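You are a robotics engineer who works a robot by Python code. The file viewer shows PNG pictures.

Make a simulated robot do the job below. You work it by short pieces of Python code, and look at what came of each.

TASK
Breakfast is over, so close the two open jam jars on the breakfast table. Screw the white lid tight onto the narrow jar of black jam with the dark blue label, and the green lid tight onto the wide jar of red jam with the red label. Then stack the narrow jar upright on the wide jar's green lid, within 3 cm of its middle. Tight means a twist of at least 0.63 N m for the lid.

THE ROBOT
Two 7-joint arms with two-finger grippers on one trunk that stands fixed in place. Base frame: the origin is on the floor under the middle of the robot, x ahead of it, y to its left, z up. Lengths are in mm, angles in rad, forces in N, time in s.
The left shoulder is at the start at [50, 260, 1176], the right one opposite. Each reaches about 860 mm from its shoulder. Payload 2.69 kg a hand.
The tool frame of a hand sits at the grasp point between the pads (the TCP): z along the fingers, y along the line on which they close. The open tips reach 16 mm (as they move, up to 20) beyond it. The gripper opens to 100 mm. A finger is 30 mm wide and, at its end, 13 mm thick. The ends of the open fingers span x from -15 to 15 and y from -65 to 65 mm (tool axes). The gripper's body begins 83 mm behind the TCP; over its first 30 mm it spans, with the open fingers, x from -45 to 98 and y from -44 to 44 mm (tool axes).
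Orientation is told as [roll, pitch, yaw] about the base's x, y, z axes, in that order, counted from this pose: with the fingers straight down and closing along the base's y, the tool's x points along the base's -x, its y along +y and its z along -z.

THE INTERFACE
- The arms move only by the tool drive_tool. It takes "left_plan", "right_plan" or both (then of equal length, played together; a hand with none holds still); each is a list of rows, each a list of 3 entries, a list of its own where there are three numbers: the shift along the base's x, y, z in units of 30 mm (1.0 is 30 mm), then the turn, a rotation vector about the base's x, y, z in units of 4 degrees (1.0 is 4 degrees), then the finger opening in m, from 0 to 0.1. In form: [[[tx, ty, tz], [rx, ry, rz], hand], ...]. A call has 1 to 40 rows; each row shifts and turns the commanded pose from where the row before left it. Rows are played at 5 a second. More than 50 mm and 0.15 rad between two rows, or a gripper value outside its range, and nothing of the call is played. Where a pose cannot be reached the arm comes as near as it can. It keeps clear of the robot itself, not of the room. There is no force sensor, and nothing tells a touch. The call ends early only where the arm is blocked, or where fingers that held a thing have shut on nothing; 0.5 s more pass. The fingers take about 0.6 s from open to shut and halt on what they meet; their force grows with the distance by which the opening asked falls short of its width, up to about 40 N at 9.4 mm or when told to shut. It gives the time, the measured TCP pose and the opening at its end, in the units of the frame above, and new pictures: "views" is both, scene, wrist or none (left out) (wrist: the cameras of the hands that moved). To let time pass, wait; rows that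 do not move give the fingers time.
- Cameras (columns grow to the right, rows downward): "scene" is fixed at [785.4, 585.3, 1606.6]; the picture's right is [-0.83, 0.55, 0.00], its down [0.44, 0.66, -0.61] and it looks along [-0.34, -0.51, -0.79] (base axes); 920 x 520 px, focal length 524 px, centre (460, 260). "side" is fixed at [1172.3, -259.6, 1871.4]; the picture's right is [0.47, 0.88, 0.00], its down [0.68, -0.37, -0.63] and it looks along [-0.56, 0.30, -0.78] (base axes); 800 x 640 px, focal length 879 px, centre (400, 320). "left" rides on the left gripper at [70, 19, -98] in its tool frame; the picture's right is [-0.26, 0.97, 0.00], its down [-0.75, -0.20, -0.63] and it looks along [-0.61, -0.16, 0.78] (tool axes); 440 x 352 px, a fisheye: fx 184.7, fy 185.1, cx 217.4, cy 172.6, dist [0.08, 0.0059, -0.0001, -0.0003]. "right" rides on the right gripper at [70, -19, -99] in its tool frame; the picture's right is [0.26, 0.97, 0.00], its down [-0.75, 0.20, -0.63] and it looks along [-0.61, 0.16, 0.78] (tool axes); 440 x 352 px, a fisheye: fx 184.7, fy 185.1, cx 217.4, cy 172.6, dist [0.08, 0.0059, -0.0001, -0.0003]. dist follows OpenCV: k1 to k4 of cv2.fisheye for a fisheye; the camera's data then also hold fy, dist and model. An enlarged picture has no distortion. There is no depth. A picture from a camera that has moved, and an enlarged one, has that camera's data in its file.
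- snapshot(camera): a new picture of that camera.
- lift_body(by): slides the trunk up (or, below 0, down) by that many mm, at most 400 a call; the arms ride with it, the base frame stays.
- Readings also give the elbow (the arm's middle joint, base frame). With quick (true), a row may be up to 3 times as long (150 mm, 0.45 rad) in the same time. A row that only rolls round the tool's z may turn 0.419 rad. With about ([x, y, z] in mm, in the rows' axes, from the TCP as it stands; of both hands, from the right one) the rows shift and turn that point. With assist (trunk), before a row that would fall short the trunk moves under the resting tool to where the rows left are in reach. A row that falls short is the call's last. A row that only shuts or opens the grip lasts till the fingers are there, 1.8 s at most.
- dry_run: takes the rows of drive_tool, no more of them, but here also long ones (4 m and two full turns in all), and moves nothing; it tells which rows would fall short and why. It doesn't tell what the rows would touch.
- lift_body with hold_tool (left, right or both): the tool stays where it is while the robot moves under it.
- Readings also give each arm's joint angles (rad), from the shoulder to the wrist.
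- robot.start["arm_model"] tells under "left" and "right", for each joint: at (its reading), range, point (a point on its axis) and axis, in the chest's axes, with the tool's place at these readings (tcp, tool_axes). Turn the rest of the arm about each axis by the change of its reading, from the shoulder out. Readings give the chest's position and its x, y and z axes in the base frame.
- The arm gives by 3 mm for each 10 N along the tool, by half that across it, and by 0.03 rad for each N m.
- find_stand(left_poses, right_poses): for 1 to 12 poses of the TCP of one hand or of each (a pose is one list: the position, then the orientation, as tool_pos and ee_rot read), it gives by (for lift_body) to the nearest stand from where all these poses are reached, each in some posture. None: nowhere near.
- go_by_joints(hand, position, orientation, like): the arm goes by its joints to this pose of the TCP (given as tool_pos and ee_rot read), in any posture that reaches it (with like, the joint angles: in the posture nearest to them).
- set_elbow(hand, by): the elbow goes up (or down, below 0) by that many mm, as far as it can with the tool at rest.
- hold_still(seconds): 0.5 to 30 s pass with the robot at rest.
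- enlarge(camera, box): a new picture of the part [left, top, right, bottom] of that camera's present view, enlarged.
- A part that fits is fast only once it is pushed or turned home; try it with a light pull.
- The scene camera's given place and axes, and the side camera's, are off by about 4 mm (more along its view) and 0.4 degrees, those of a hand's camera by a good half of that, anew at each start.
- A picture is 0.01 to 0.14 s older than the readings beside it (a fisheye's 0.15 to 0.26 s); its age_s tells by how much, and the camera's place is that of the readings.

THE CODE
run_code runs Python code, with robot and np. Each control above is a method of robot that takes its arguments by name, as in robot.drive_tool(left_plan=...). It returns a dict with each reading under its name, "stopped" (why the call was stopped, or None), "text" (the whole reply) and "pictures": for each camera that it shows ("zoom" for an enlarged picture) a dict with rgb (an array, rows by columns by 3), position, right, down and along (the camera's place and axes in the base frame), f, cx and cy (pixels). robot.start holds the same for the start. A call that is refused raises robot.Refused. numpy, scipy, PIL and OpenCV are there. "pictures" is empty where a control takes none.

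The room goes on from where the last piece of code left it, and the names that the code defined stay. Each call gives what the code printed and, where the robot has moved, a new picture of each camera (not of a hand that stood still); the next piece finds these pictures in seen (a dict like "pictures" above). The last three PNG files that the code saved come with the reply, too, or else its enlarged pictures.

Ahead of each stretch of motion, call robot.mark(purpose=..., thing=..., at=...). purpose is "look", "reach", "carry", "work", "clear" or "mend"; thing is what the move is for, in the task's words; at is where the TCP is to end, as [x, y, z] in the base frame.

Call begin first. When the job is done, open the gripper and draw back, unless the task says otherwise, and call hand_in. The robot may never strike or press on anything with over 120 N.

Request:
begin()

```text
The code runs in /workdir/runs/start0.
clock: 0.0
left_tool_pos: [372.6, 242.3, 1119.2]
left_ee_rot: [0.0, 0.001, -0.001]
left_opening: 99.8
left_joint angles: [1.686, 0.948, -1.201, 2.108, 1.881, -1.927, 1.23]
left_elbow: [251.5, 515.4, 1208.8]
right_tool_pos: [499.1, -120.5, 1162.2]
right_ee_rot: [0.0, 0.0, 0.0]
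right_opening: 100.2
right_joint angles: [1.848, 0.435, -1.384, 1.473, -1.337, 1.89, -2.042]
right_elbow: [345.7, -378.1, 1264.4]
trunk travel left (down, up): [-234.0, 89.0]
chest position: [1.5, 0.4, 1175.6]
chest axes: [[1.0, 0.0, 0.0], [0.0, 1.0, 0.0], [0.0, 0.0, 1.0]]
at 0 s; pictures: scene, right, left, side
```

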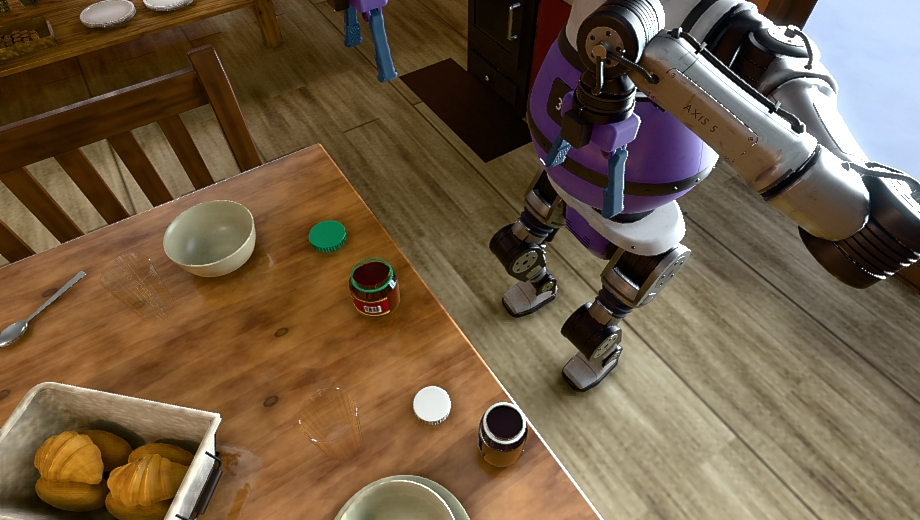

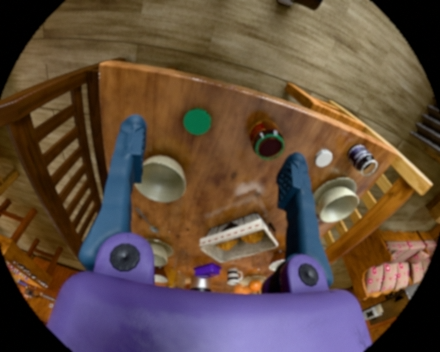

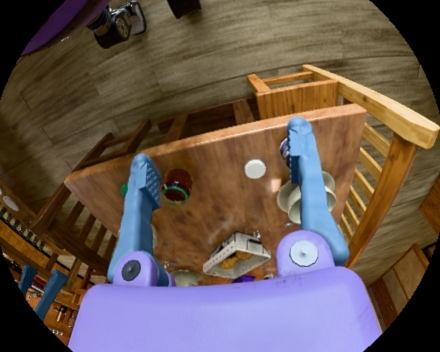

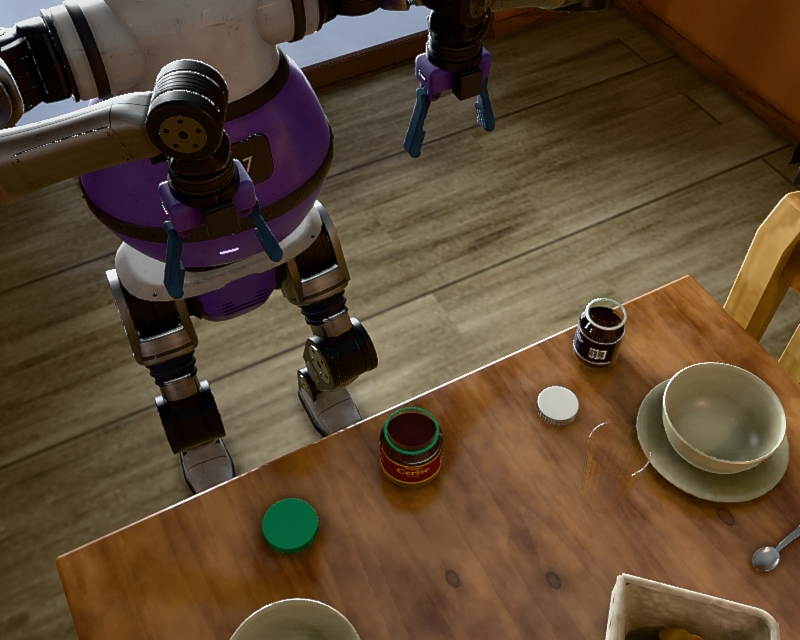

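```python
print(robot.start.keys())
print(robot.start["arm_model"])
for k,v in robot.start['pictures'].items():
    print(k,{a:b for a,b in v.items() if a!='rgb'})
from PIL import Image
Z={}
def zoom(cam,box,name):
    r=robot.enlarge(camera=cam,box=box)
    p=r['pictures']['zoom']; Z[name]=p
    print(name,p['rgb'].shape,{a:b for a,b in p.items() if a!='rgb'})
    Image.fromarray(p['rgb']).save(name+'.png')
    return p
zoom('side',[350,380,480,510],'sw')
zoom('scene',[320,235,430,345],'cw')
zoom('side',[240,475,345,580],'sg')
```

```text
dict_keys(['stopped', 'text', 'clock', 'left_tool_pos', 'left_ee_rot', 'left_opening', 'left_joint angles', 'left_elbow', 'right_tool_pos', 'right_ee_rot', 'right_opening', 'right_joint angles', 'right_elbow', 'trunk travel left (down, up)', 'chest position', 'chest axes', 'pictures', 'arm_model'])
{'left': {'at': [1.68651, 0.94789, -1.20096, 2.10853, 1.88181, -1.92702, 1.23046], 'range': [[-1.15192, 2.96706], [-0.40143, 2.56563], [-2.56563, 2.56563], [0.03491, 2.51327], [-2.86234, 2.86234], [-2.00713, 2.00713], [-3.00197, 3.00197]], 'point': [[50.0, 191.4, 0.0], [50.0, 260.0, 0.0], [107.4, 340.4, 6.7], [255.4, 517.2, 31.1], [304.8, 435.1, 72.6], [373.0, 242.9, 148.6], [373.0, 242.9, 93.6]], 'axis': [[0.0, -1.0, 0.0], [-0.1154, 0.0, 0.9933], [-0.5794, -0.8122, -0.0673], [0.3993, -0.2109, -0.8922], [-0.3135, 0.8831, -0.349], [-0.9424, -0.3344, 0.0004], [0.0002, 0.0005, 1.0]], 'slides': [False, False, False, False, False, False, False], 'tcp': [372.9, 242.8, -56.4], 'tool_axes': [[-1.0, -0.0006, 0.0002], [-0.0006, 1.0, -0.0005], [-0.0002, -0.0005, -1.0]]}, 'right': {'at': [1.84883, 0.43441, -1.38474, 1.47271, -1.33762, 1.89037, -2.04151], 'range': [[-1.15192, 2.96706], [-0.40143, 2.56563], [-2.56563, 2.56563], [0.03491, 2.51327], [-2.86234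, 2.86234], [-2.00713, 2.00713], [-3.00197, 3.00197]], 'point': [[50.0, -191.4, 0.0], [50.0, -260.0, 0.0], [136.4, -301.7, 24.6], [344.8, -381.0, 88.0], [405.6, -304.5, 124.5], [499.3, -120.4, 192.9], [499.3, -120.4, 137.9]], 'axis': [[0.0, -1.0, 0.0], [0.2744, 0.0, -0.9616], [0.8723, -0.4208, 0.2489], [-0.3445, -0.1678, 0.9237], [0.4307, 0.846, 0.3143], [-0.8912, 0.4536, 0.0001], [-0.0001, 0.0001, -1.0]], 'slides': [False, False, False, False, False, False, False], 'tcp': [499.3, -120.4, -12.1], 'tool_axes': [[-1.0, 0.0002, 0.0001], [0.0002, 1.0, 0.0001], [-0.0001, 0.0001, -1.0]]}}
scene {'position': array([ 785.4,  585.3, 1606.6]), 'right': array([-0.835 ,  0.5503,  0.    ]), 'down': array([ 0.4358,  0.6612, -0.6107]), 'along': array([-0.336 , -0.5099, -0.7919]), 'f': 523.8, 'cx': 460.0, 'cy': 260.0, 'age_s': 0.113}
right {'position': array([ 428.8, -139.9, 1262.1]), 'right': array([-2.580e-01,  9.661e-01, -2.000e-04]), 'down': array([0.75  , 0.2004, 0.6304]), 'along': array([ 0.6091,  0.1625, -0.7764]), 'f': 184.7, 'cx': 217.4, 'cy': 172.6, 'fy': 185.1, 'dist': array([ 0.08  ,  0.0059, -0.0001, -0.0003]), 'model': 'fisheye', 'age_s': 0.199}
left {'position': array([ 301.7,  261.8, 1217.5]), 'right': array([ 2.567e-01,  9.665e-01, -1.000e-04]), 'down': array([ 0.7513, -0.1995,  0.629 ]), 'along': array([ 0.6079, -0.1615, -0.7774]), 'f': 184.7, 'cx': 217.4, 'cy': 172.6, 'fy': 185.1, 'dist': array([ 0.08  ,  0.0059, -0.0001, -0.0003]), 'model': 'fisheye', 'age_s': 0.16}
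side {'position': array([1172.3, -259.6, 1871.4]), 'right': array([0.4749, 0.88  , 0.    ]), 'down': array([ 0.6825, -0.3683, -0.6314]), 'along': array([-0.5556,  0.2998, -0.7755]), 'f': 879.2, 'cx': 400.0, 'cy': 320.0, 'age_s': 0.084}
sw (640, 800, 3) {'position': array([1172.3, -259.6, 1871.4]), 'right': array([0.4749, 0.88  , 0.    ]), 'down': array([ 0.6825, -0.3683, -0.6314]), 'along': array([-0.5556,  0.2998, -0.7755]), 'f': 4328.3, 'cx': 326.2, 'cy': -295.4, 'age_s': 0.084}
cw (520, 920, 3) {'position': array([ 785.4,  585.3, 1606.6]), 'right': array([-0.835 ,  0.5503,  0.    ]), 'down': array([ 0.4358,  0.6612, -0.6107]), 'along': array([-0.336 , -0.5099, -0.7919]), 'f': 2476.1, 'cx': 861.8, 'cy': 118.2, 'age_s': 0.113}
sg (640, 800, 3) {'position': array([1172.3, -259.6, 1871.4]), 'right': array([0.4749, 0.88  , 0.    ]), 'down': array([ 0.6825, -0.3683, -0.6314]), 'along': array([-0.5556,  0.2998, -0.7755]), 'f': 5358.9, 'cx': 1055.2, 'cy': -944.8, 'age_s': 0.084}
at 0 s; pictures: sw.png, cw.png, sg.png
```

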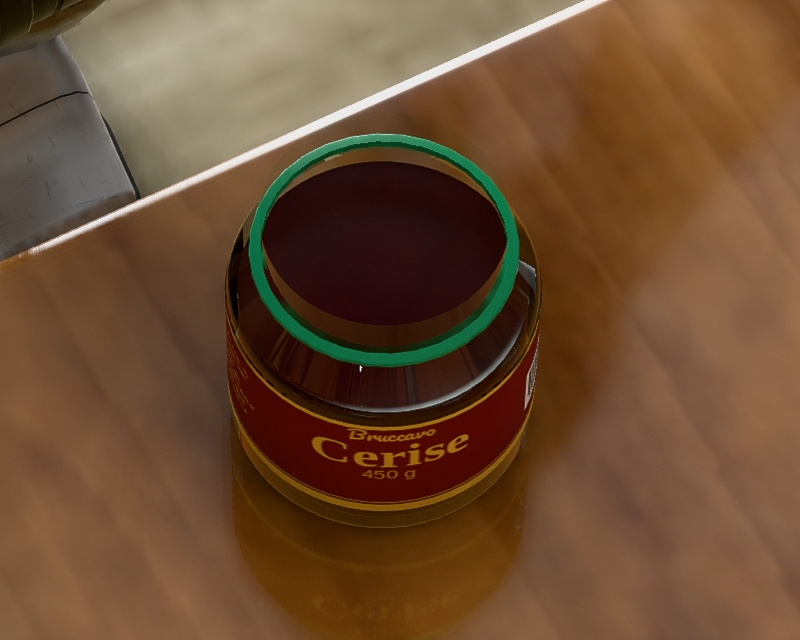

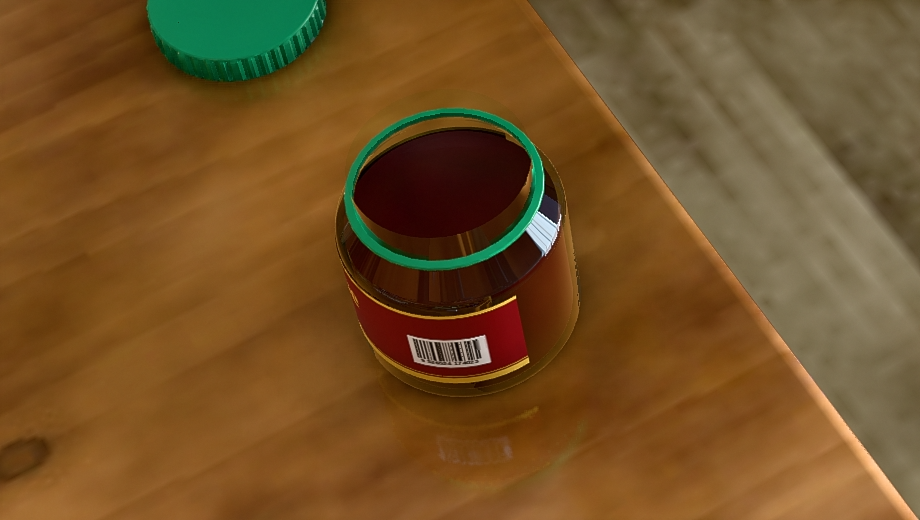

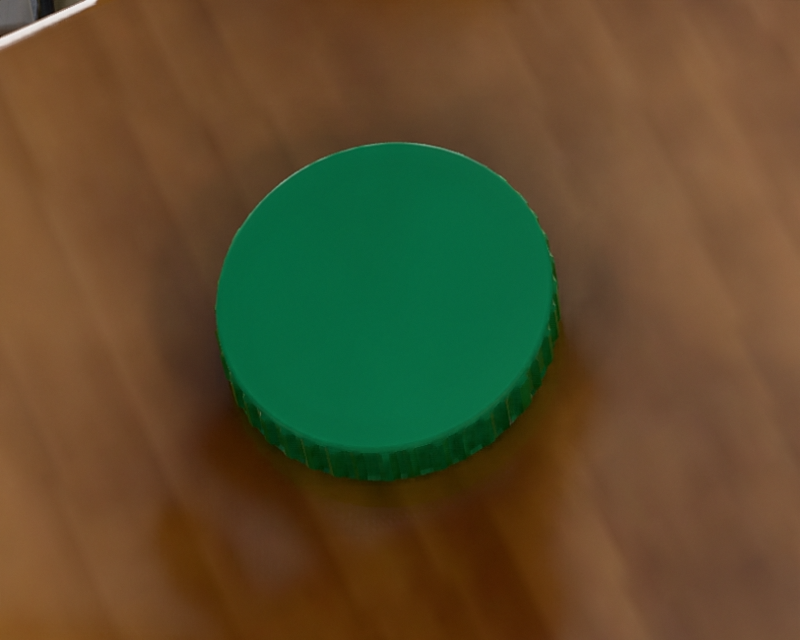

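```python
zoom('side',[540,280,660,380],'sn')
zoom('scene',[405,378,565,470],'cn')
zoom('side',[500,360,620,456],'sl')
```

```text
sn (640, 800, 3) {'position': array([1172.3, -259.6, 1871.4]), 'right': array([0.4749, 0.88  , 0.    ]), 'down': array([ 0.6825, -0.3683, -0.6314]), 'along': array([-0.5556,  0.2998, -0.7755]), 'f': 5626.8, 'cx': -880.0, 'cy': 256.0, 'age_s': 0.084}
cn (520, 920, 3) {'position': array([ 785.4,  585.3, 1606.6]), 'right': array([-0.835 ,  0.5503,  0.    ]), 'down': array([ 0.4358,  0.6612, -0.6107]), 'along': array([-0.336 , -0.5099, -0.7919]), 'f': 2960.5, 'cx': 318.7, 'cy': -667.0, 'age_s': 0.113}
sl (640, 800, 3) {'position': array([1172.3, -259.6, 1871.4]), 'right': array([0.4749, 0.88  , 0.    ]), 'down': array([ 0.6825, -0.3683, -0.6314]), 'along': array([-0.5556,  0.2998, -0.7755]), 'f': 5861.3, 'cx': -666.7, 'cy': -266.7, 'age_s': 0.084}
at 0 s; pictures: sn.png, cn.png, sl.png
```

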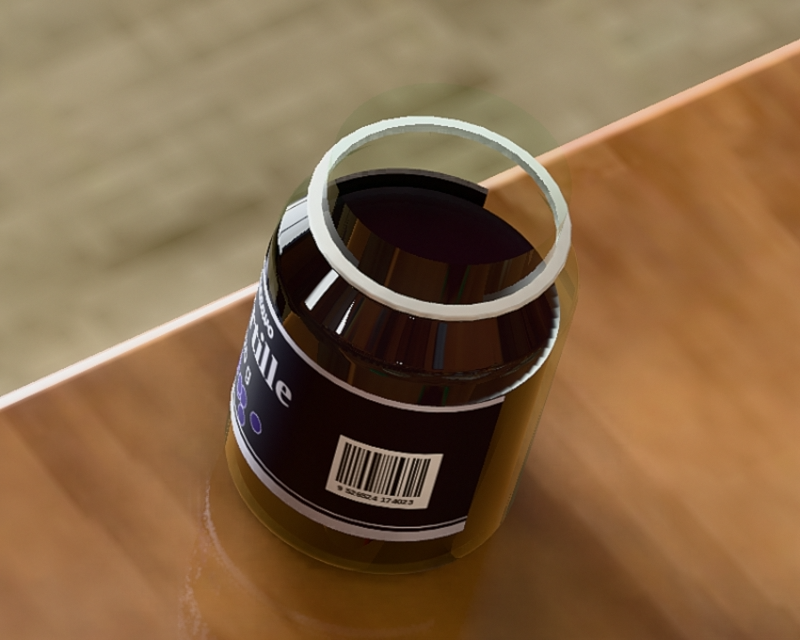

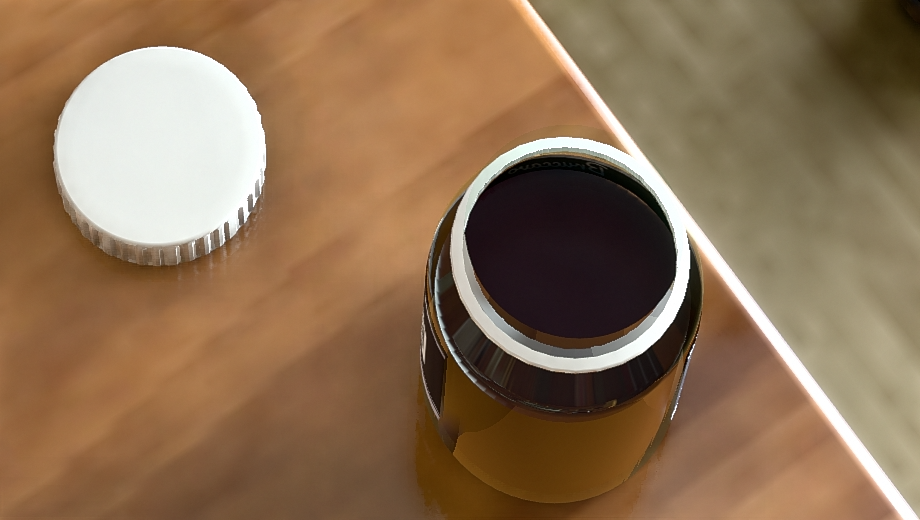

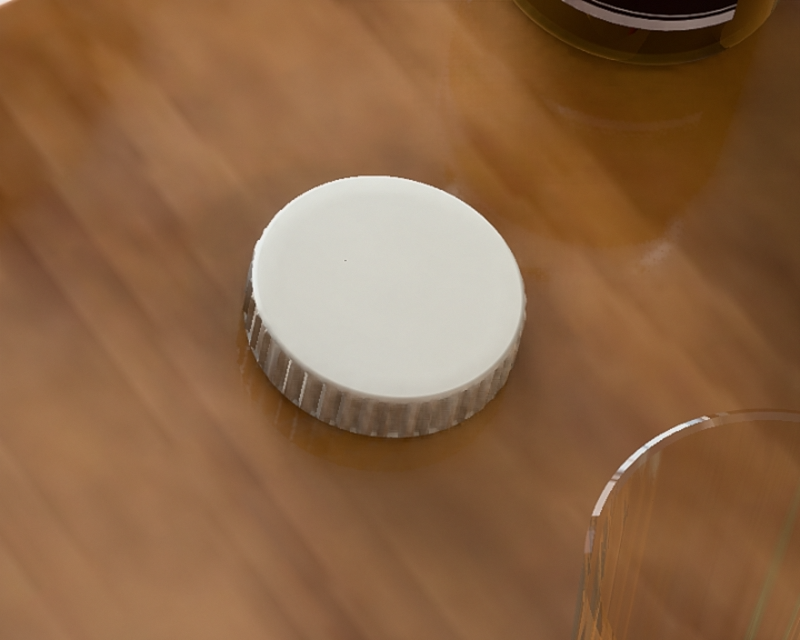

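```python
zoom('scene',[260,195,400,280],'cg')
zoom('right',[165,80,305,192],'r1')
zoom('left',[215,115,325,203],'l1')
```

```text
cg (520, 920, 3) {'position': array([ 785.4,  585.3, 1606.6]), 'right': array([-0.835 ,  0.5503,  0.    ]), 'down': array([ 0.4358,  0.6612, -0.6107]), 'along': array([-0.336 , -0.5099, -0.7919]), 'f': 3204.3, 'cx': 1255.3, 'cy': 397.6, 'age_s': 0.113}
r1 (440, 440, 3) {'position': array([ 428.8, -139.9, 1262.1]), 'right': array([-2.580e-01,  9.661e-01, -2.000e-04]), 'down': array([0.75  , 0.2004, 0.6304]), 'along': array([ 0.6091,  0.1625, -0.7764]), 'f': 517.9, 'cx': 160.2, 'cy': 338.3, 'age_s': 0.199}
l1 (440, 440, 3) {'position': array([ 301.7,  261.8, 1217.5]), 'right': array([ 2.567e-01,  9.665e-01, -1.000e-04]), 'down': array([ 0.7513, -0.1995,  0.629 ]), 'along': array([ 0.6079, -0.1615, -0.7774]), 'f': 657.8, 'cx': 8.7, 'cy': 275.5, 'age_s': 0.16}
at 0 s; pictures: cg.png, r1.png, l1.png
```

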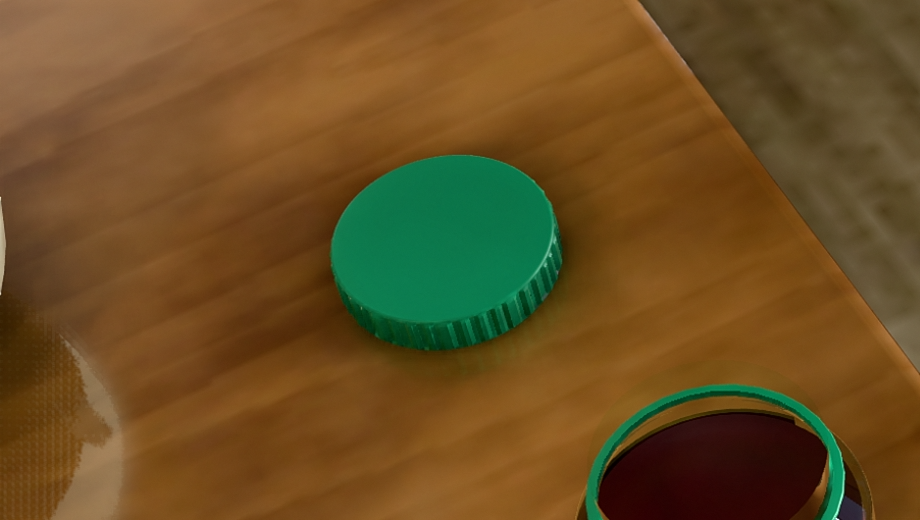

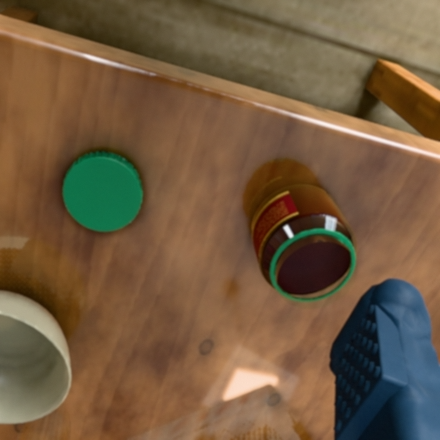

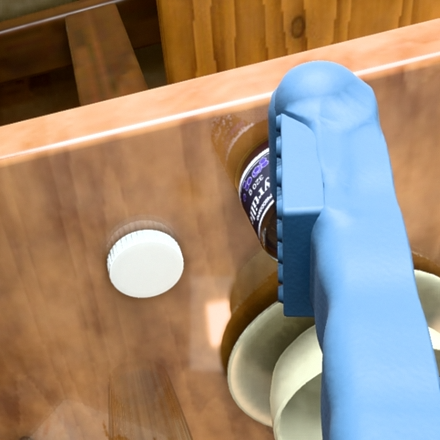

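```python
import cv2
from scipy.optimize import least_squares
from scipy.spatial.transform import Rotation as Rot
def ray(p,u,v):
    if p.get('model')=='fisheye':
        K=np.array([[p['f'],0,p['cx']],[0,p['fy'],p['cy']],[0,0,1.]])
        x,y=cv2.fisheye.undistortPoints(np.array([[[u,v]]],float),K,np.array(p['dist'],float))[0,0]
    else:
        x,y=(u-p['cx'])/p['f'],(v-p['cy'])/p['f']
    d=p['right']*x+p['down']*y+p['along']
    return d/np.linalg.norm(d)
def onz(p,u,v,z):
    d=ray(p,u,v); return p['position']+d*(z-p['position'][2])/d[2]
def proj(p,X):
    X=np.atleast_2d(np.array(X,float))-p['position']
    c=np.stack([X@p['right'],X@p['down'],X@p['along']],1)
    if p.get('model')=='fisheye':
        K=np.array([[p['f'],0,p['cx']],[0,p['fy'],p['cy']],[0,0,1.]])
        return cv2.fisheye.projectPoints(c[None],np.zeros(3),np.zeros(3),K,np.array(p['dist'],float))[0][0]
    return np.stack([c[:,0]/c[:,2]*p['f']+p['cx'],c[:,1]/c[:,2]*p['f']+p['cy']],1)
def tri(obs):
    A=np.zeros((3,3));b=np.zeros(3)
    for p,u,v in obs:
        d=ray(p,u,v);M=np.eye(3)-np.outer(d,d);A+=M;b+=M@p['position']
    X=np.linalg.solve(A,b)
    return X,[round(float(np.linalg.norm(np.cross(X-p['position'],ray(p,u,v)))),1) for p,u,v in obs]
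def circ(P):
    A=np.c_[2*P[:,0],2*P[:,1],np.ones(len(P))];s=np.linalg.lstsq(A,(P[:,:2]**2).sum(1),rcond=None)[0]
    r=np.sqrt(s[2]+s[0]**2+s[1]**2)
    return np.array([s[0],s[1],r,np.std(np.hypot(P[:,0]-s[0],P[:,1]-s[1]))])
def circz(p,pts,z): return circ(np.array([onz(p,u,v,z) for u,v in pts]))
np.set_printoptions(precision=2,suppress=True,linewidth=160)
E={
'wrim':{'sw':[(384,133),(249,255),(519,240),(384,360),(290,166),(480,170),(286,327),(485,318)],
        'cw':[(452,108),(344,194),(544,178),(432,265),(378,133),(518,127),(365,242),(515,235)],
        'r1':[(315,229),(270,268),(357,259),(308,302)]},
'glid':{'sg':[(398,142),(217,310),(554,280),(380,451),(270,190),(510,184),(255,405),(510,394)],
        'cg':[(460,155),(331,258),(556,227),(425,322),(370,185),(530,177),(355,303),(520,285)],
        'r1':[(103,156),(63,192),(143,196),(103,232)]},
'nrim':{'sn':[(420,116),(308,196),(571,231),(458,312),(350,134),(530,158),(345,266),(545,287)],
        'cn':[(567,137),(452,244),(690,256),(575,364),(490,163),(655,172),(484,326),(660,332)]},
'wlid':{'sl':[(375,176),(253,275),(525,300),(405,398),(290,205),(480,215),(295,356),(495,367)],
        'cn':[(163,46),(55,150),(265,142),(155,246),(85,78),(235,75),(85,218),(235,214)],
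        'l1':[(146,230),(108,263),(184,263),(146,297)]}}
for k,vs in E.items():
    print(k)
    for z in range(740,901,20):
        print(z,*[f"{n}:{circz(Z[n],pts,z)}" for n,pts in vs.items()])
```

```text
wrim
740 sw:[557.51  91.82  40.84   0.5 ] cw:[588.69 -41.94  42.64   0.42] r1:[688.99 114.17  49.82   0.22]
760 sw:[568.38  85.61  40.12   0.49] cw:[593.23 -27.46  41.65   0.41] r1:[679.02 104.44  47.91   0.21]
780 sw:[579.25  79.4   39.4    0.48] cw:[597.77 -12.99  40.67   0.4 ] r1:[669.05  94.7   46.     0.21]
800 sw:[590.11  73.18  38.68   0.47] cw:[602.31   1.49  39.68   0.39] r1:[659.09  84.97  44.09   0.2 ]
820 sw:[600.98  66.97  37.96   0.46] cw:[606.85  15.97  38.7    0.38] r1:[649.12  75.24  42.19   0.19]
840 sw:[611.85  60.76  37.23   0.45] cw:[611.39  30.44  37.72   0.37] r1:[639.15  65.51  40.28   0.18]
860 sw:[622.72  54.55  36.51   0.44] cw:[615.93  44.92  36.73   0.36] r1:[629.18  55.77  38.37   0.17]
880 sw:[633.58  48.34  35.79   0.44] cw:[620.47  59.39  35.75   0.35] r1:[619.22  46.04  36.46   0.16]
900 sw:[644.45  42.12  35.07   0.43] cw:[625.01  73.87  34.76   0.34] r1:[609.25  36.31  34.55   0.15]
glid
740 sg:[ 610.88 -131.02   38.6     0.2 ] cg:[ 619.15 -191.87   39.09    0.64] r1:[ 665.87 -139.39   42.39    0.08]
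760 sg:[ 620.81 -133.3    37.92    0.2 ] cg:[ 622.99 -173.94   38.19    0.62] r1:[ 656.78 -139.41   40.77    0.08]
780 sg:[ 630.73 -135.57   37.23    0.19] cg:[ 626.83 -156.     37.29    0.61] r1:[ 647.7  -139.43   39.14    0.08]
800 sg:[ 640.66 -137.84   36.55    0.19] cg:[ 630.66 -138.07   36.39    0.59] r1:[ 638.62 -139.45   37.52    0.07]
820 sg:[ 650.58 -140.12   35.87    0.19] cg:[ 634.5  -120.13   35.48    0.58] r1:[ 629.54 -139.47   35.9     0.07]
840 sg:[ 660.5  -142.39   35.19    0.18] cg:[ 638.34 -102.19   34.58    0.56] r1:[ 620.46 -139.49   34.27    0.07]
860 sg:[ 670.43 -144.66   34.51    0.18] cg:[642.18 -84.26  33.68   0.55] r1:[ 611.38 -139.51   32.65    0.06]
880 sg:[ 680.35 -146.93   33.82    0.18] cg:[646.01 -66.32  32.78   0.53] r1:[ 602.3  -139.53   31.02    0.06]
900 sg:[ 690.28 -149.21   33.14    0.17] cg:[649.85 -48.39  31.88   0.52] r1:[ 593.22 -139.54   29.4     0.06]
nrim
740 sn:[512.58 487.69  33.36   0.61] cn:[544.6  356.74  35.2    0.4 ]
760 sn:[524.24 474.48  32.77   0.6 ] cn:[550.16 362.01  34.38   0.39]
780 sn:[535.9  461.27  32.18   0.59] cn:[555.72 367.29  33.57   0.38]
800 sn:[547.56 448.06  31.59   0.58] cn:[561.27 372.56  32.76   0.37]
820 sn:[559.23 434.85  31.     0.57] cn:[566.83 377.84  31.95   0.36]
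840 sn:[570.89 421.64  30.41   0.56] cn:[572.39 383.11  31.13   0.36]
860 sn:[582.55 408.43  29.82   0.55] cn:[577.95 388.39  30.32   0.35]
880 sn:[594.21 395.22  29.23   0.54] cn:[583.5  393.66  29.51   0.34]
900 sn:[605.87 382.01  28.64   0.53] cn:[589.06 398.94  28.7    0.33]
wlid
740 sl:[622.62 314.4   30.85   0.27] cn:[630.15 261.6   31.89   0.13] l1:[695.45 287.83  37.31   2.23]
760 sl:[632.33 304.25  30.31   0.26] cn:[633.73 269.07  31.16   0.13] l1:[678.96 286.74  35.75   2.13]
780 sl:[642.05 294.11  29.76   0.26] cn:[637.31 276.54  30.42   0.12] l1:[662.46 285.65  34.19   2.04]
800 sl:[651.77 283.96  29.22   0.25] cn:[640.89 284.01  29.68   0.12] l1:[645.97 284.56  32.63   1.95]
820 sl:[661.48 273.81  28.67   0.25] cn:[644.48 291.48  28.95   0.12] l1:[629.48 283.47  31.06   1.85]
840 sl:[671.2  263.67  28.13   0.24] cn:[648.06 298.95  28.21   0.12] l1:[612.99 282.38  29.5    1.76]
860 sl:[680.92 253.52  27.58   0.24] cn:[651.64 306.42  27.48   0.11] l1:[596.5  281.29  27.94   1.67]
880 sl:[690.64 243.37  27.04   0.23] cn:[655.23 313.89  26.74   0.11] l1:[580.   280.2   26.37   1.57]
900 sl:[700.35 233.23  26.49   0.23] cn:[658.81 321.36  26.     0.11] l1:[563.51 279.11  24.81   1.48]
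at 0 s; pictures: none, as the robot has not moved
```

```python
zoom('side',[350,10,550,170],'sL')
zoom('side',[120,140,330,308],'sR')
zoom('scene',[480,60,740,230],'cL')
```

```text
sL (640, 800, 3) {'position': array([1172.3, -259.6, 1871.4]), 'right': array([0.47, 0.88, 0.  ]), 'down': array([ 0.68, -0.37, -0.63]), 'along': array([-0.56,  0.3 , -0.78]), 'f': 3516.8, 'cx': 200.0, 'cy': 1240.0, 'age_s': 0.084}
sR (640, 800, 3) {'position': array([1172.3, -259.6, 1871.4]), 'right': array([0.47, 0.88, 0.  ]), 'down': array([ 0.68, -0.37, -0.63]), 'along': array([-0.56,  0.3 , -0.78]), 'f': 3349.3, 'cx': 1066.7, 'cy': 685.7, 'age_s': 0.084}
cL (520, 920, 3) {'position': array([ 785.4,  585.3, 1606.6]), 'right': array([-0.83,  0.55,  0.  ]), 'down': array([ 0.44,  0.66, -0.61]), 'along': array([-0.34, -0.51, -0.79]), 'f': 1602.2, 'cx': 1.2, 'cy': 611.8, 'age_s': 0.113}
at 0 s; pictures: sL.png, sR.png, cL.png
```

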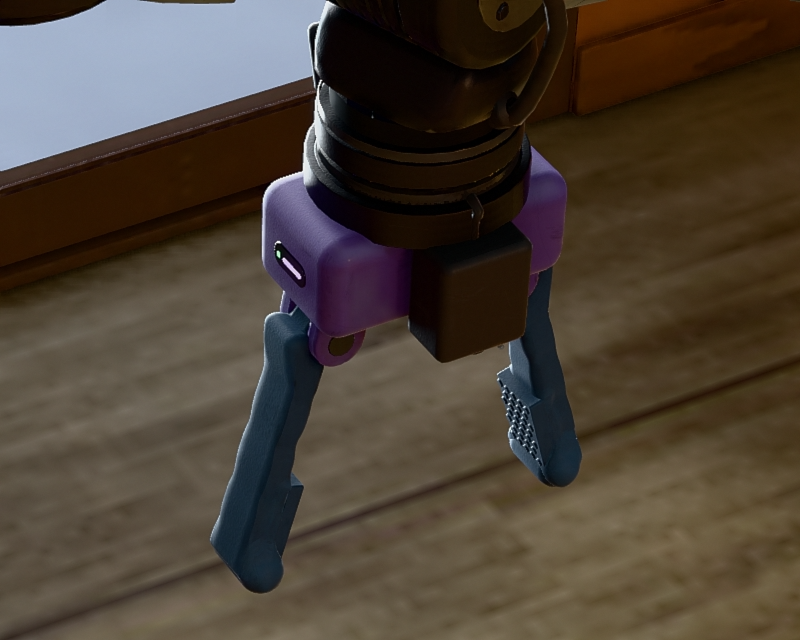

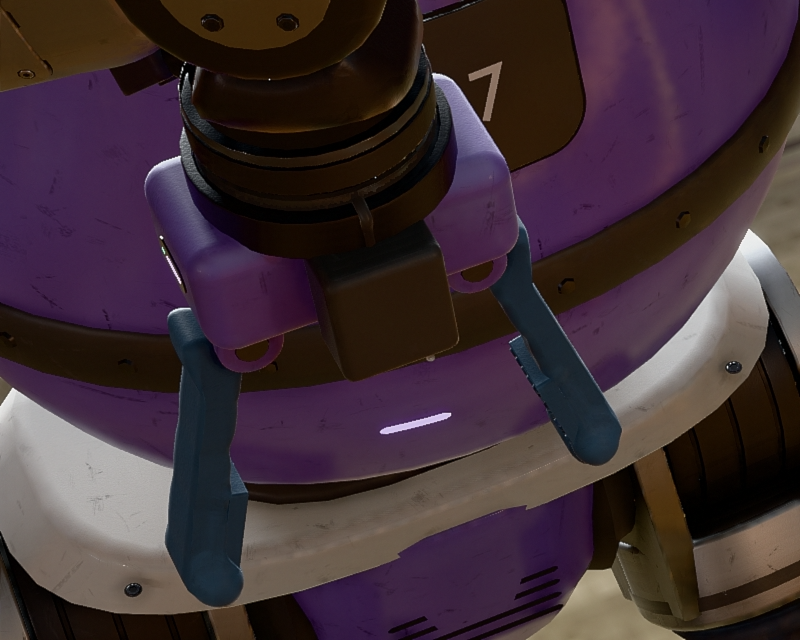

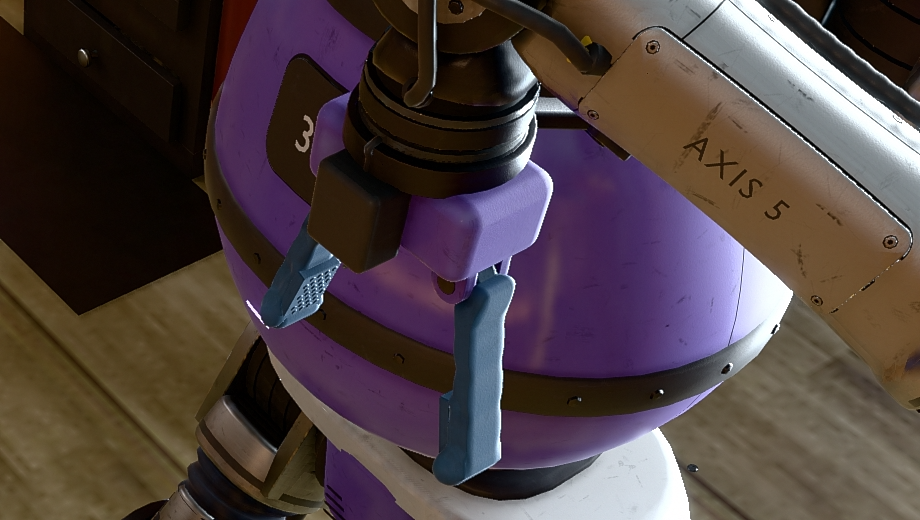

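```python
zoom('side',[390,70,510,166],'sL2')
zoom('scene',[520,130,670,225],'cL2')
p=zoom('left',[90,80,370,304],'l2')
```

```text
sL2 (640, 800, 3) {'position': array([1172.3, -259.6, 1871.4]), 'right': array([0.47, 0.88, 0.  ]), 'down': array([ 0.68, -0.37, -0.63]), 'along': array([-0.56,  0.3 , -0.78]), 'f': 5861.3, 'cx': 66.7, 'cy': 1666.7, 'age_s': 0.084}
cL2 (520, 920, 3) {'position': array([ 785.4,  585.3, 1606.6]), 'right': array([-0.83,  0.55,  0.  ]), 'down': array([ 0.44,  0.66, -0.61]), 'along': array([-0.34, -0.51, -0.79]), 'f': 2867.0, 'cx': -278.9, 'cy': 711.6, 'age_s': 0.113}
l2 (440, 440, 3) {'position': array([ 301.7,  261.8, 1217.5]), 'right': array([ 0.26,  0.97, -0.  ]), 'down': array([ 0.75, -0.2 ,  0.63]), 'along': array([ 0.61, -0.16, -0.78]), 'f': 208.5, 'cx': 191.9, 'cy': 181.9, 'age_s': 0.16}
at 0 s; pictures: sL2.png, cL2.png, l2.png
```

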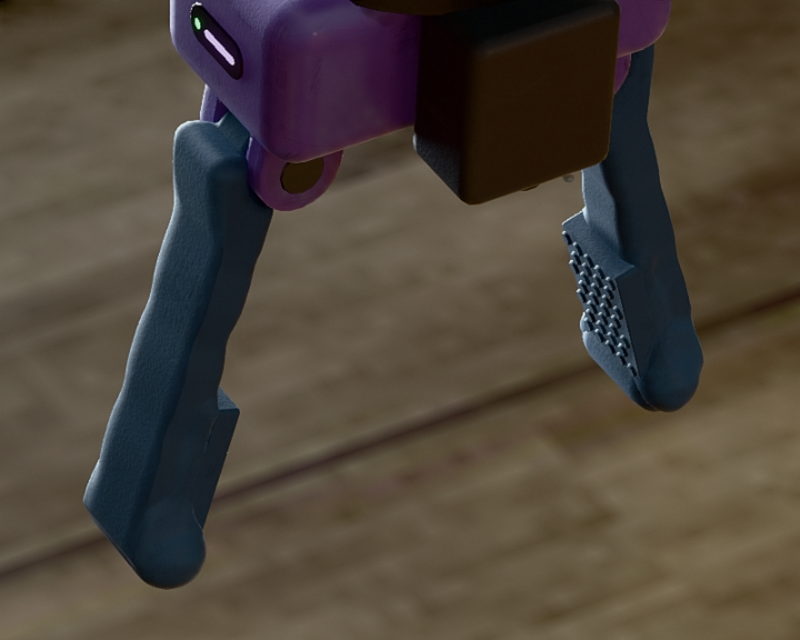

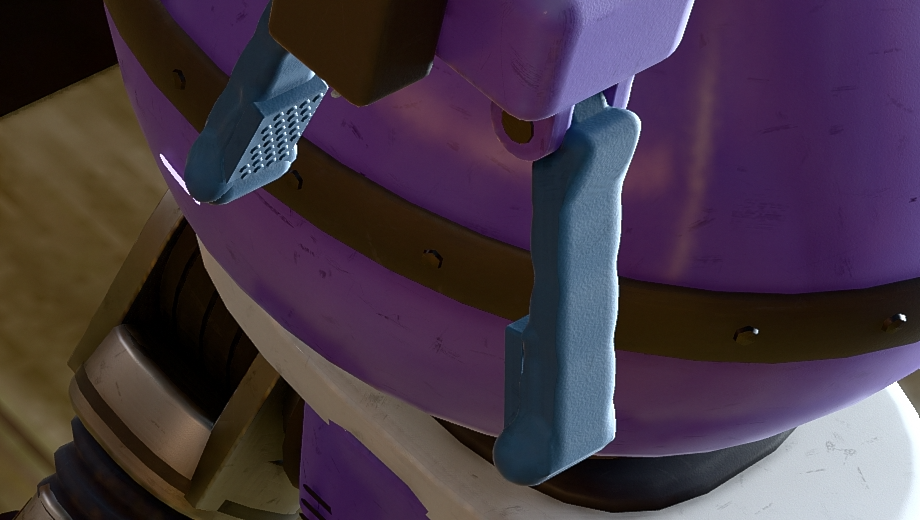

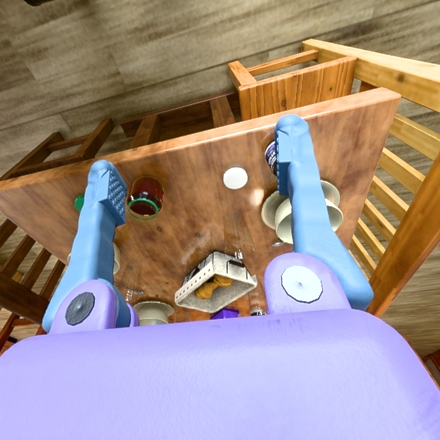

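```python
TL=np.array(robot.start['left_tool_pos']);TR=np.array(robot.start['right_tool_pos'])
def onx(p,u,v,x):
    d=ray(p,u,v); return p['position']+d*(x-p['position'][0])/d[0]
# pad top front corners
for n,o in {'pad+y top':[(Z['sL2'],616,280),(Z['cL2'],506,328)],'pad-y top':[(Z['sL2'],239,410),(Z['cL2'],265,118)],
            'tip+y':[(Z['sL2'],672,380),(Z['cL2'],518,458)],'tip-y':[(Z['sL2'],171,553),(Z['cL2'],205,182)],
            'box -y':[(Z['sL2'],470,203),(Z['cL2'],269,33)],'box+y':[(Z['sL2'],607,158),(Z['cL2'],360,105)]}.items():
    X,e=tri(o);print(n,X-TL,e)
for n,pts in {'sL2':[(616,280),(640,375),(239,410),(203,522),(302,174),(672,380),(171,553)],'cL2':[(506,328),(505,428),(265,118),(229,180),(517,128),(518,458),(205,182)]}.items():
    print(n);
    for u,v in pts: print(onx(Z[n],u,v,TL[0]+14)-TL)
print('l1')
for u,v in [(283,113),(283,207),(325,95)]: print(onx(Z['l1'],u,v,TL[0]-14)-TL)
print(onx(Z['l1'],284,316,TL[0]+14)-TL)
S0=robot.start['pictures']
for n,o in {'corner R':[(S0['scene'],320,144),(S0['side'],57,558),(S0['right'],99,66)],'corner L':[(S0['side'],691,276),(S0['left'],366,110)],
 'knot1':[(S0['scene'],281,332),(S0['side'],452,578)],'knot2':[(S0['scene'],270,401),(S0['side'],553,580)]}.items():
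    print(n,*tri(o))
for u,v in [(320,144),(400,250),(470,343),(600,517)]: print('edge',onz(S0['scene'],u,v,786))
print('glass',onz(S0['scene'],342,443,786),onz(S0['scene'],328,410,890),onz(S0['side'],620,450,890))
print('bowl L',onz(S0['side'],724,412,860),'plate',onz(S0['side'],637,425,800),onz(S0['side'],660,385,800))
print('bowl R',onz(S0['scene'],210,232,850),onz(S0['scene'],256,228,850))
```

```text
pad+y top [ 6.53 49.5  18.73] [3.6, 3.6]
pad-y top [  5.68 -36.79  18.43] [3.7, 3.7]
tip+y [  8.05  64.39 -10.76] [3.7, 3.7]
tip-y [  6.49 -51.68 -12.08] [2.9, 2.9]
box -y [40.15 -8.15 79.73] [3.2, 3.2]
box+y [40.32 21.44 80.11] [3.7, 3.7]
sL2
[14.   46.47 20.76]
[14.   54.46 -5.86]
[ 14.   -39.79  21.15]
[ 14.   -47.31  -3.76]
[ 14.   -27.48  72.29]
[ 14.    62.53 -10.17]
[ 14.   -54.46  -8.77]
cL2
[14.   56.36 32.72]
[14.   64.07  7.14]
[ 14.   -26.99  33.47]
[ 14.   -34.81   8.14]
[14.   44.3  81.87]
[14.   69.9   2.33]
[ 14.   -42.72   1.57]
l1
[-14.    50.76  -1.97]
[-14.    42.94  22.97]
[-14.    58.29  -4.63]
[14.   45.22 15.95]
corner R [ 531.42 -423.73  786.56] [8.9, 3.0, 7.1]
corner L [534.77 638.75 775.1 ] [0.1, 0.1]
knot1 [797.56  15.71 782.12] [3.8, 3.8]
knot2 [861.57 128.65 781.9 ] [3.9, 3.9]
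edge [ 523.8 -418.7  786. ]
edge [523.86 -30.55 786.  ]
edge [524.18 220.91 786.  ]
edge [525.77 556.43 786.  ]
glass [788.96 256.44 786.  ] [784.82 244.91 890.  ] [792.95 266.24 890.  ]
bowl L [800.73 444.12 860.  ] plate [736.55 361.19 800.  ] [697.05 434.71 800.  ]
bowl R [ 824.5  -219.77  850.  ] [ 747.88 -181.35  850.  ]
at 0 s; pictures: none, as the robot has not moved
```

```python
def mosaic(names,fn,scale=1):
    ims=[cv2.resize(Z[n]['rgb'],None,fx=scale,fy=scale,interpolation=cv2.INTER_CUBIC) for n in names]
    Image.fromarray(np.hstack(ims)).save(fn)
def zq(cam,box,name):
    Z[name]=robot.enlarge(camera=cam,box=[int(round(b)) for b in box])['pictures']['zoom']; return Z[name]
zq('left',[110,145,185,220],'lfA');zq('left',[260,112,335,187],'lfB')
zq('right',[100,110,175,185],'rfA');zq('right',[255,145,330,220],'rfB')
mosaic(['lfA','lfB'],'m1.png');mosaic(['rfA','rfB'],'m2.png')
p=zoom('side',[155,205,290,313],'sR2')
```

```text
sR2 (640, 800, 3) {'position': array([1172.3, -259.6, 1871.4]), 'right': array([0.47, 0.88, 0.  ]), 'down': array([ 0.68, -0.37, -0.63]), 'along': array([-0.56,  0.3 , -0.78]), 'f': 5210.0, 'cx': 1451.9, 'cy': 681.5, 'age_s': 0.084}
at 0 s; pictures: m1.png, m2.png, sR2.png
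```

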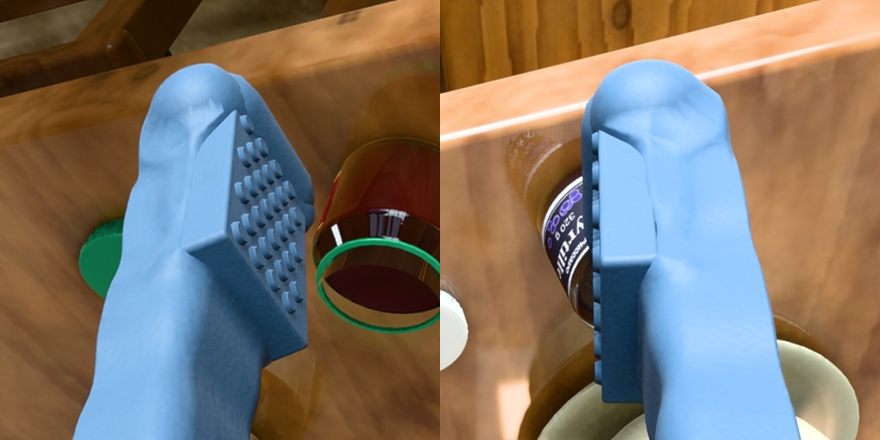

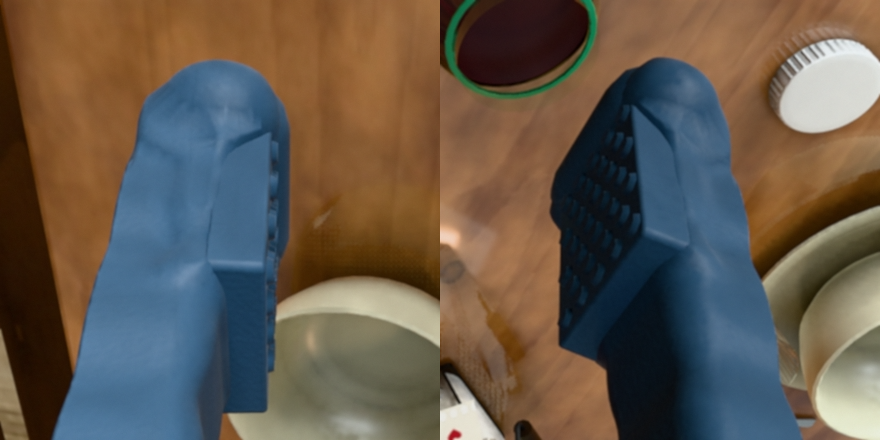

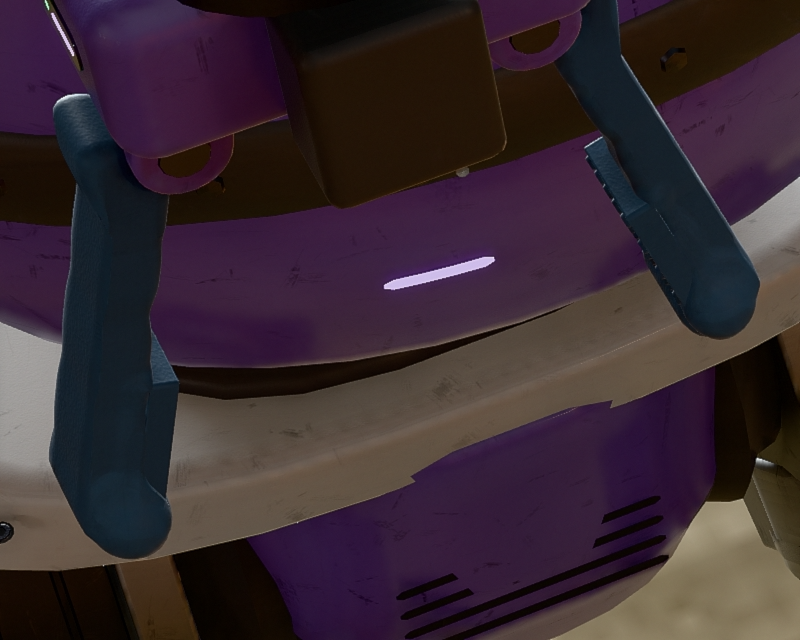

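```python
zq('left',[230,144,280,194],'l_wlid');zq('left',[150,162,206,218],'l_wrim')
zq('right',[170,95,224,149],'r_glid');zq('right',[240,112,296,168],'r_wrim');zq('right',[299,133,349,183],'r_wlid');zq('right',[338,135,388,185],'r_nrim')
Image.fromarray(np.vstack([np.hstack([Z[n]['rgb'] for n in ['l_wlid','l_wrim','r_glid']]),np.hstack([Z[n]['rgb'] for n in ['r_wrim','r_wlid','r_nrim']])])).save('m1.png')
```

```text
at 0 s; pictures: m1.png
```

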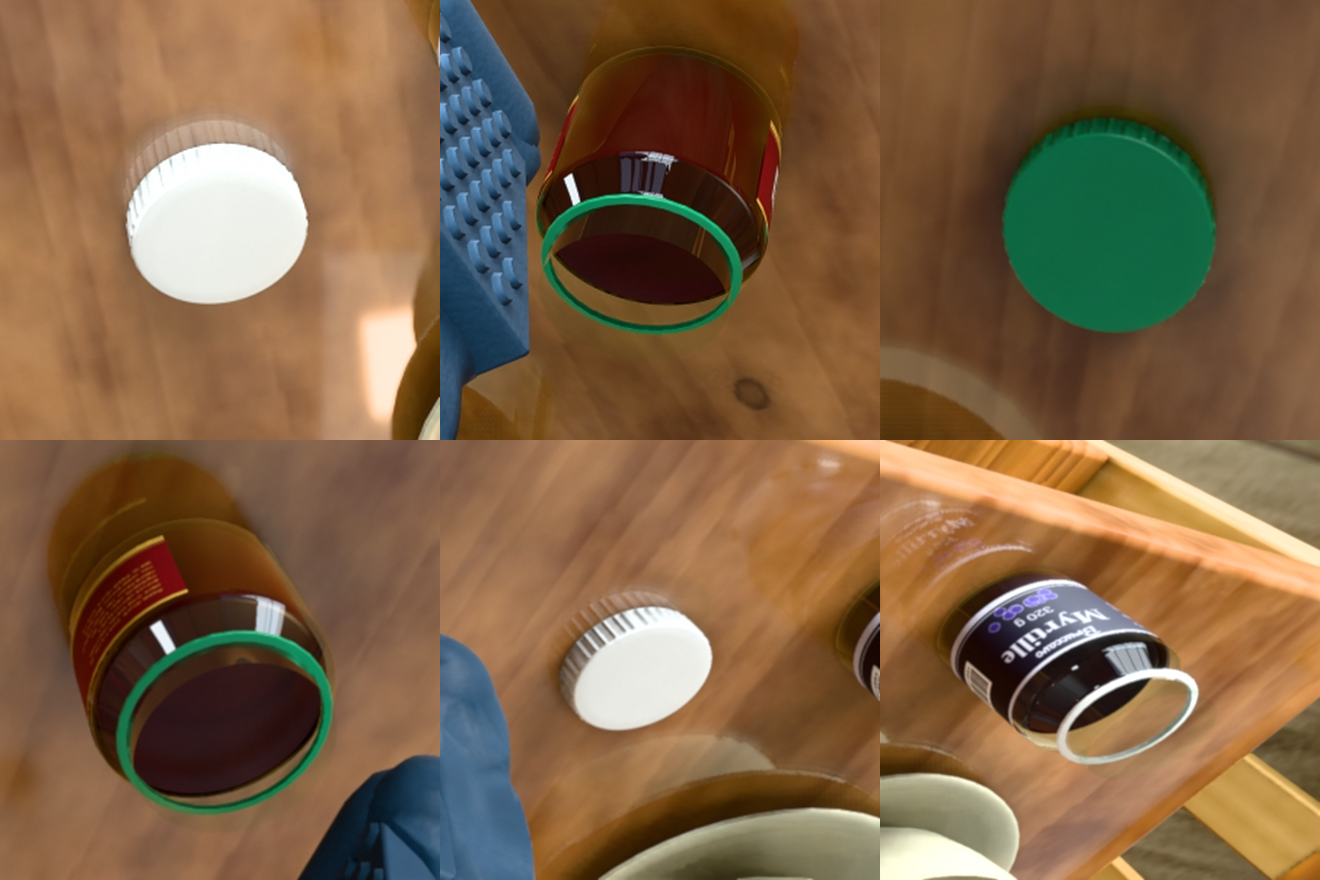

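```python
def mask_of(p,kind,roi=None,smax=50,vmin=150):
    hsv=cv2.cvtColor(np.ascontiguousarray(p['rgb']).astype(np.uint8),cv2.COLOR_RGB2HSV)
    if kind=='g': m=(hsv[...,0]>52)&(hsv[...,0]<90)&(hsv[...,1]>90)&(hsv[...,2]>25)
    else: m=(hsv[...,1]<smax)&(hsv[...,2]>vmin)
    m=m.astype(np.uint8)
    if roi is not None:
        mm=np.zeros_like(m)
        if len(roi)==4 and np.isscalar(roi[0]): mm[roi[1]:roi[3],roi[0]:roi[2]]=1
        else: cv2.fillPoly(mm,[np.array(roi,np.int32)],1)
        m*=mm
    return m
def hull_of(m,minarea=None):
    n,l,st,_=cv2.connectedComponentsWithStats(m)
    keep=[1+np.argmax(st[1:,4])] if minarea is None else [i for i in range(1,n) if st[i,4]>minarea]
    ys,xs=np.nonzero(np.isin(l,keep))
    return cv2.convexHull(np.c_[xs,ys].astype(np.int32))[:,0].astype(float)+0.5
def ellroi(pts,grow):
    (cx,cy),(a,b),t=cv2.fitEllipse(np.array(pts,np.float32))
    return cv2.ellipse2Poly((int(cx),int(cy)),(int(a/2+grow),int(b/2+grow)),int(t),0,360,10)
H={}
H['glid','sg']=hull_of(mask_of(Z['sg'],'g'));H['glid','cg']=hull_of(mask_of(Z['cg'],'g'));H['glid','r_glid']=hull_of(mask_of(Z['r_glid'],'g'))
H['wrim','sw']=hull_of(mask_of(Z['sw'],'g'));H['wrim','cw']=hull_of(mask_of(Z['cw'],'g',[330,95,560,290]));H['wrim','r_wrim']=hull_of(mask_of(Z['r_wrim'],'g'));H['wrim','l_wrim']=hull_of(mask_of(Z['l_wrim'],'g'))
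H['wlid','sl']=np.vstack([hull_of(mask_of(Z['sl'],'w')),[(243,312),(250,345),(265,375),(290,402),(320,421),(355,433),(395,437),(435,433),(470,418),(497,394),(513,365)]])
H['wlid','cn']=np.vstack([hull_of(mask_of(Z['cn'],'w',[30,30,290,290])),[(64,207),(82,234),(105,253),(135,264),(160,266),(195,259),(225,243),(248,219),(262,190)]])
H['wlid','l_wlid']=hull_of(mask_of(Z['l_wlid'],'w',[100,100,330,320],40,190))
H['wlid','r_wlid']=np.vstack([hull_of(mask_of(Z['r_wlid'],'w',[100,140,290,300],40,180)),[(120,238),(122,252),(124,220),(135,200)]])
H['nrim','sn']=hull_of(mask_of(Z['sn'],'w',ellroi(E['nrim']['sn'],9),45,150))
H['nrim','cn']=hull_of(mask_of(Z['cn'],'w',ellroi(E['nrim']['cn'],9),45,150))
H['nrim','r_nrim']=np.array([(177,297),(180,283),(190,267),(210,249),(240,234),(270,227),(295,229),(312,238),(319,252),(315,270),(303,287),(280,305),(250,318),(220,324),(198,322),(183,312)],float)
tiles=[]
for (k,n),h in H.items():
    im=np.ascontiguousarray(Z[n]['rgb']).copy();hh=cv2.convexHull(h.astype(np.int32));cv2.polylines(im,[hh],True,(255,0,255),1)
    x,y,w,hg=cv2.boundingRect(hh);s=max(w,hg)//2+15;cx,cy=x+w//2,y+hg//2
    tiles.append(cv2.resize(im[max(0,cy-s):cy+s,max(0,cx-s):cx+s],(280,280)))
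tiles.append(tiles[0]*0)
Image.fromarray(np.vstack([np.hstack(tiles[i*5:i*5+5]) for i in range(3)])).save('m1.png')
```

```text
at 0 s; pictures: m1.png
```

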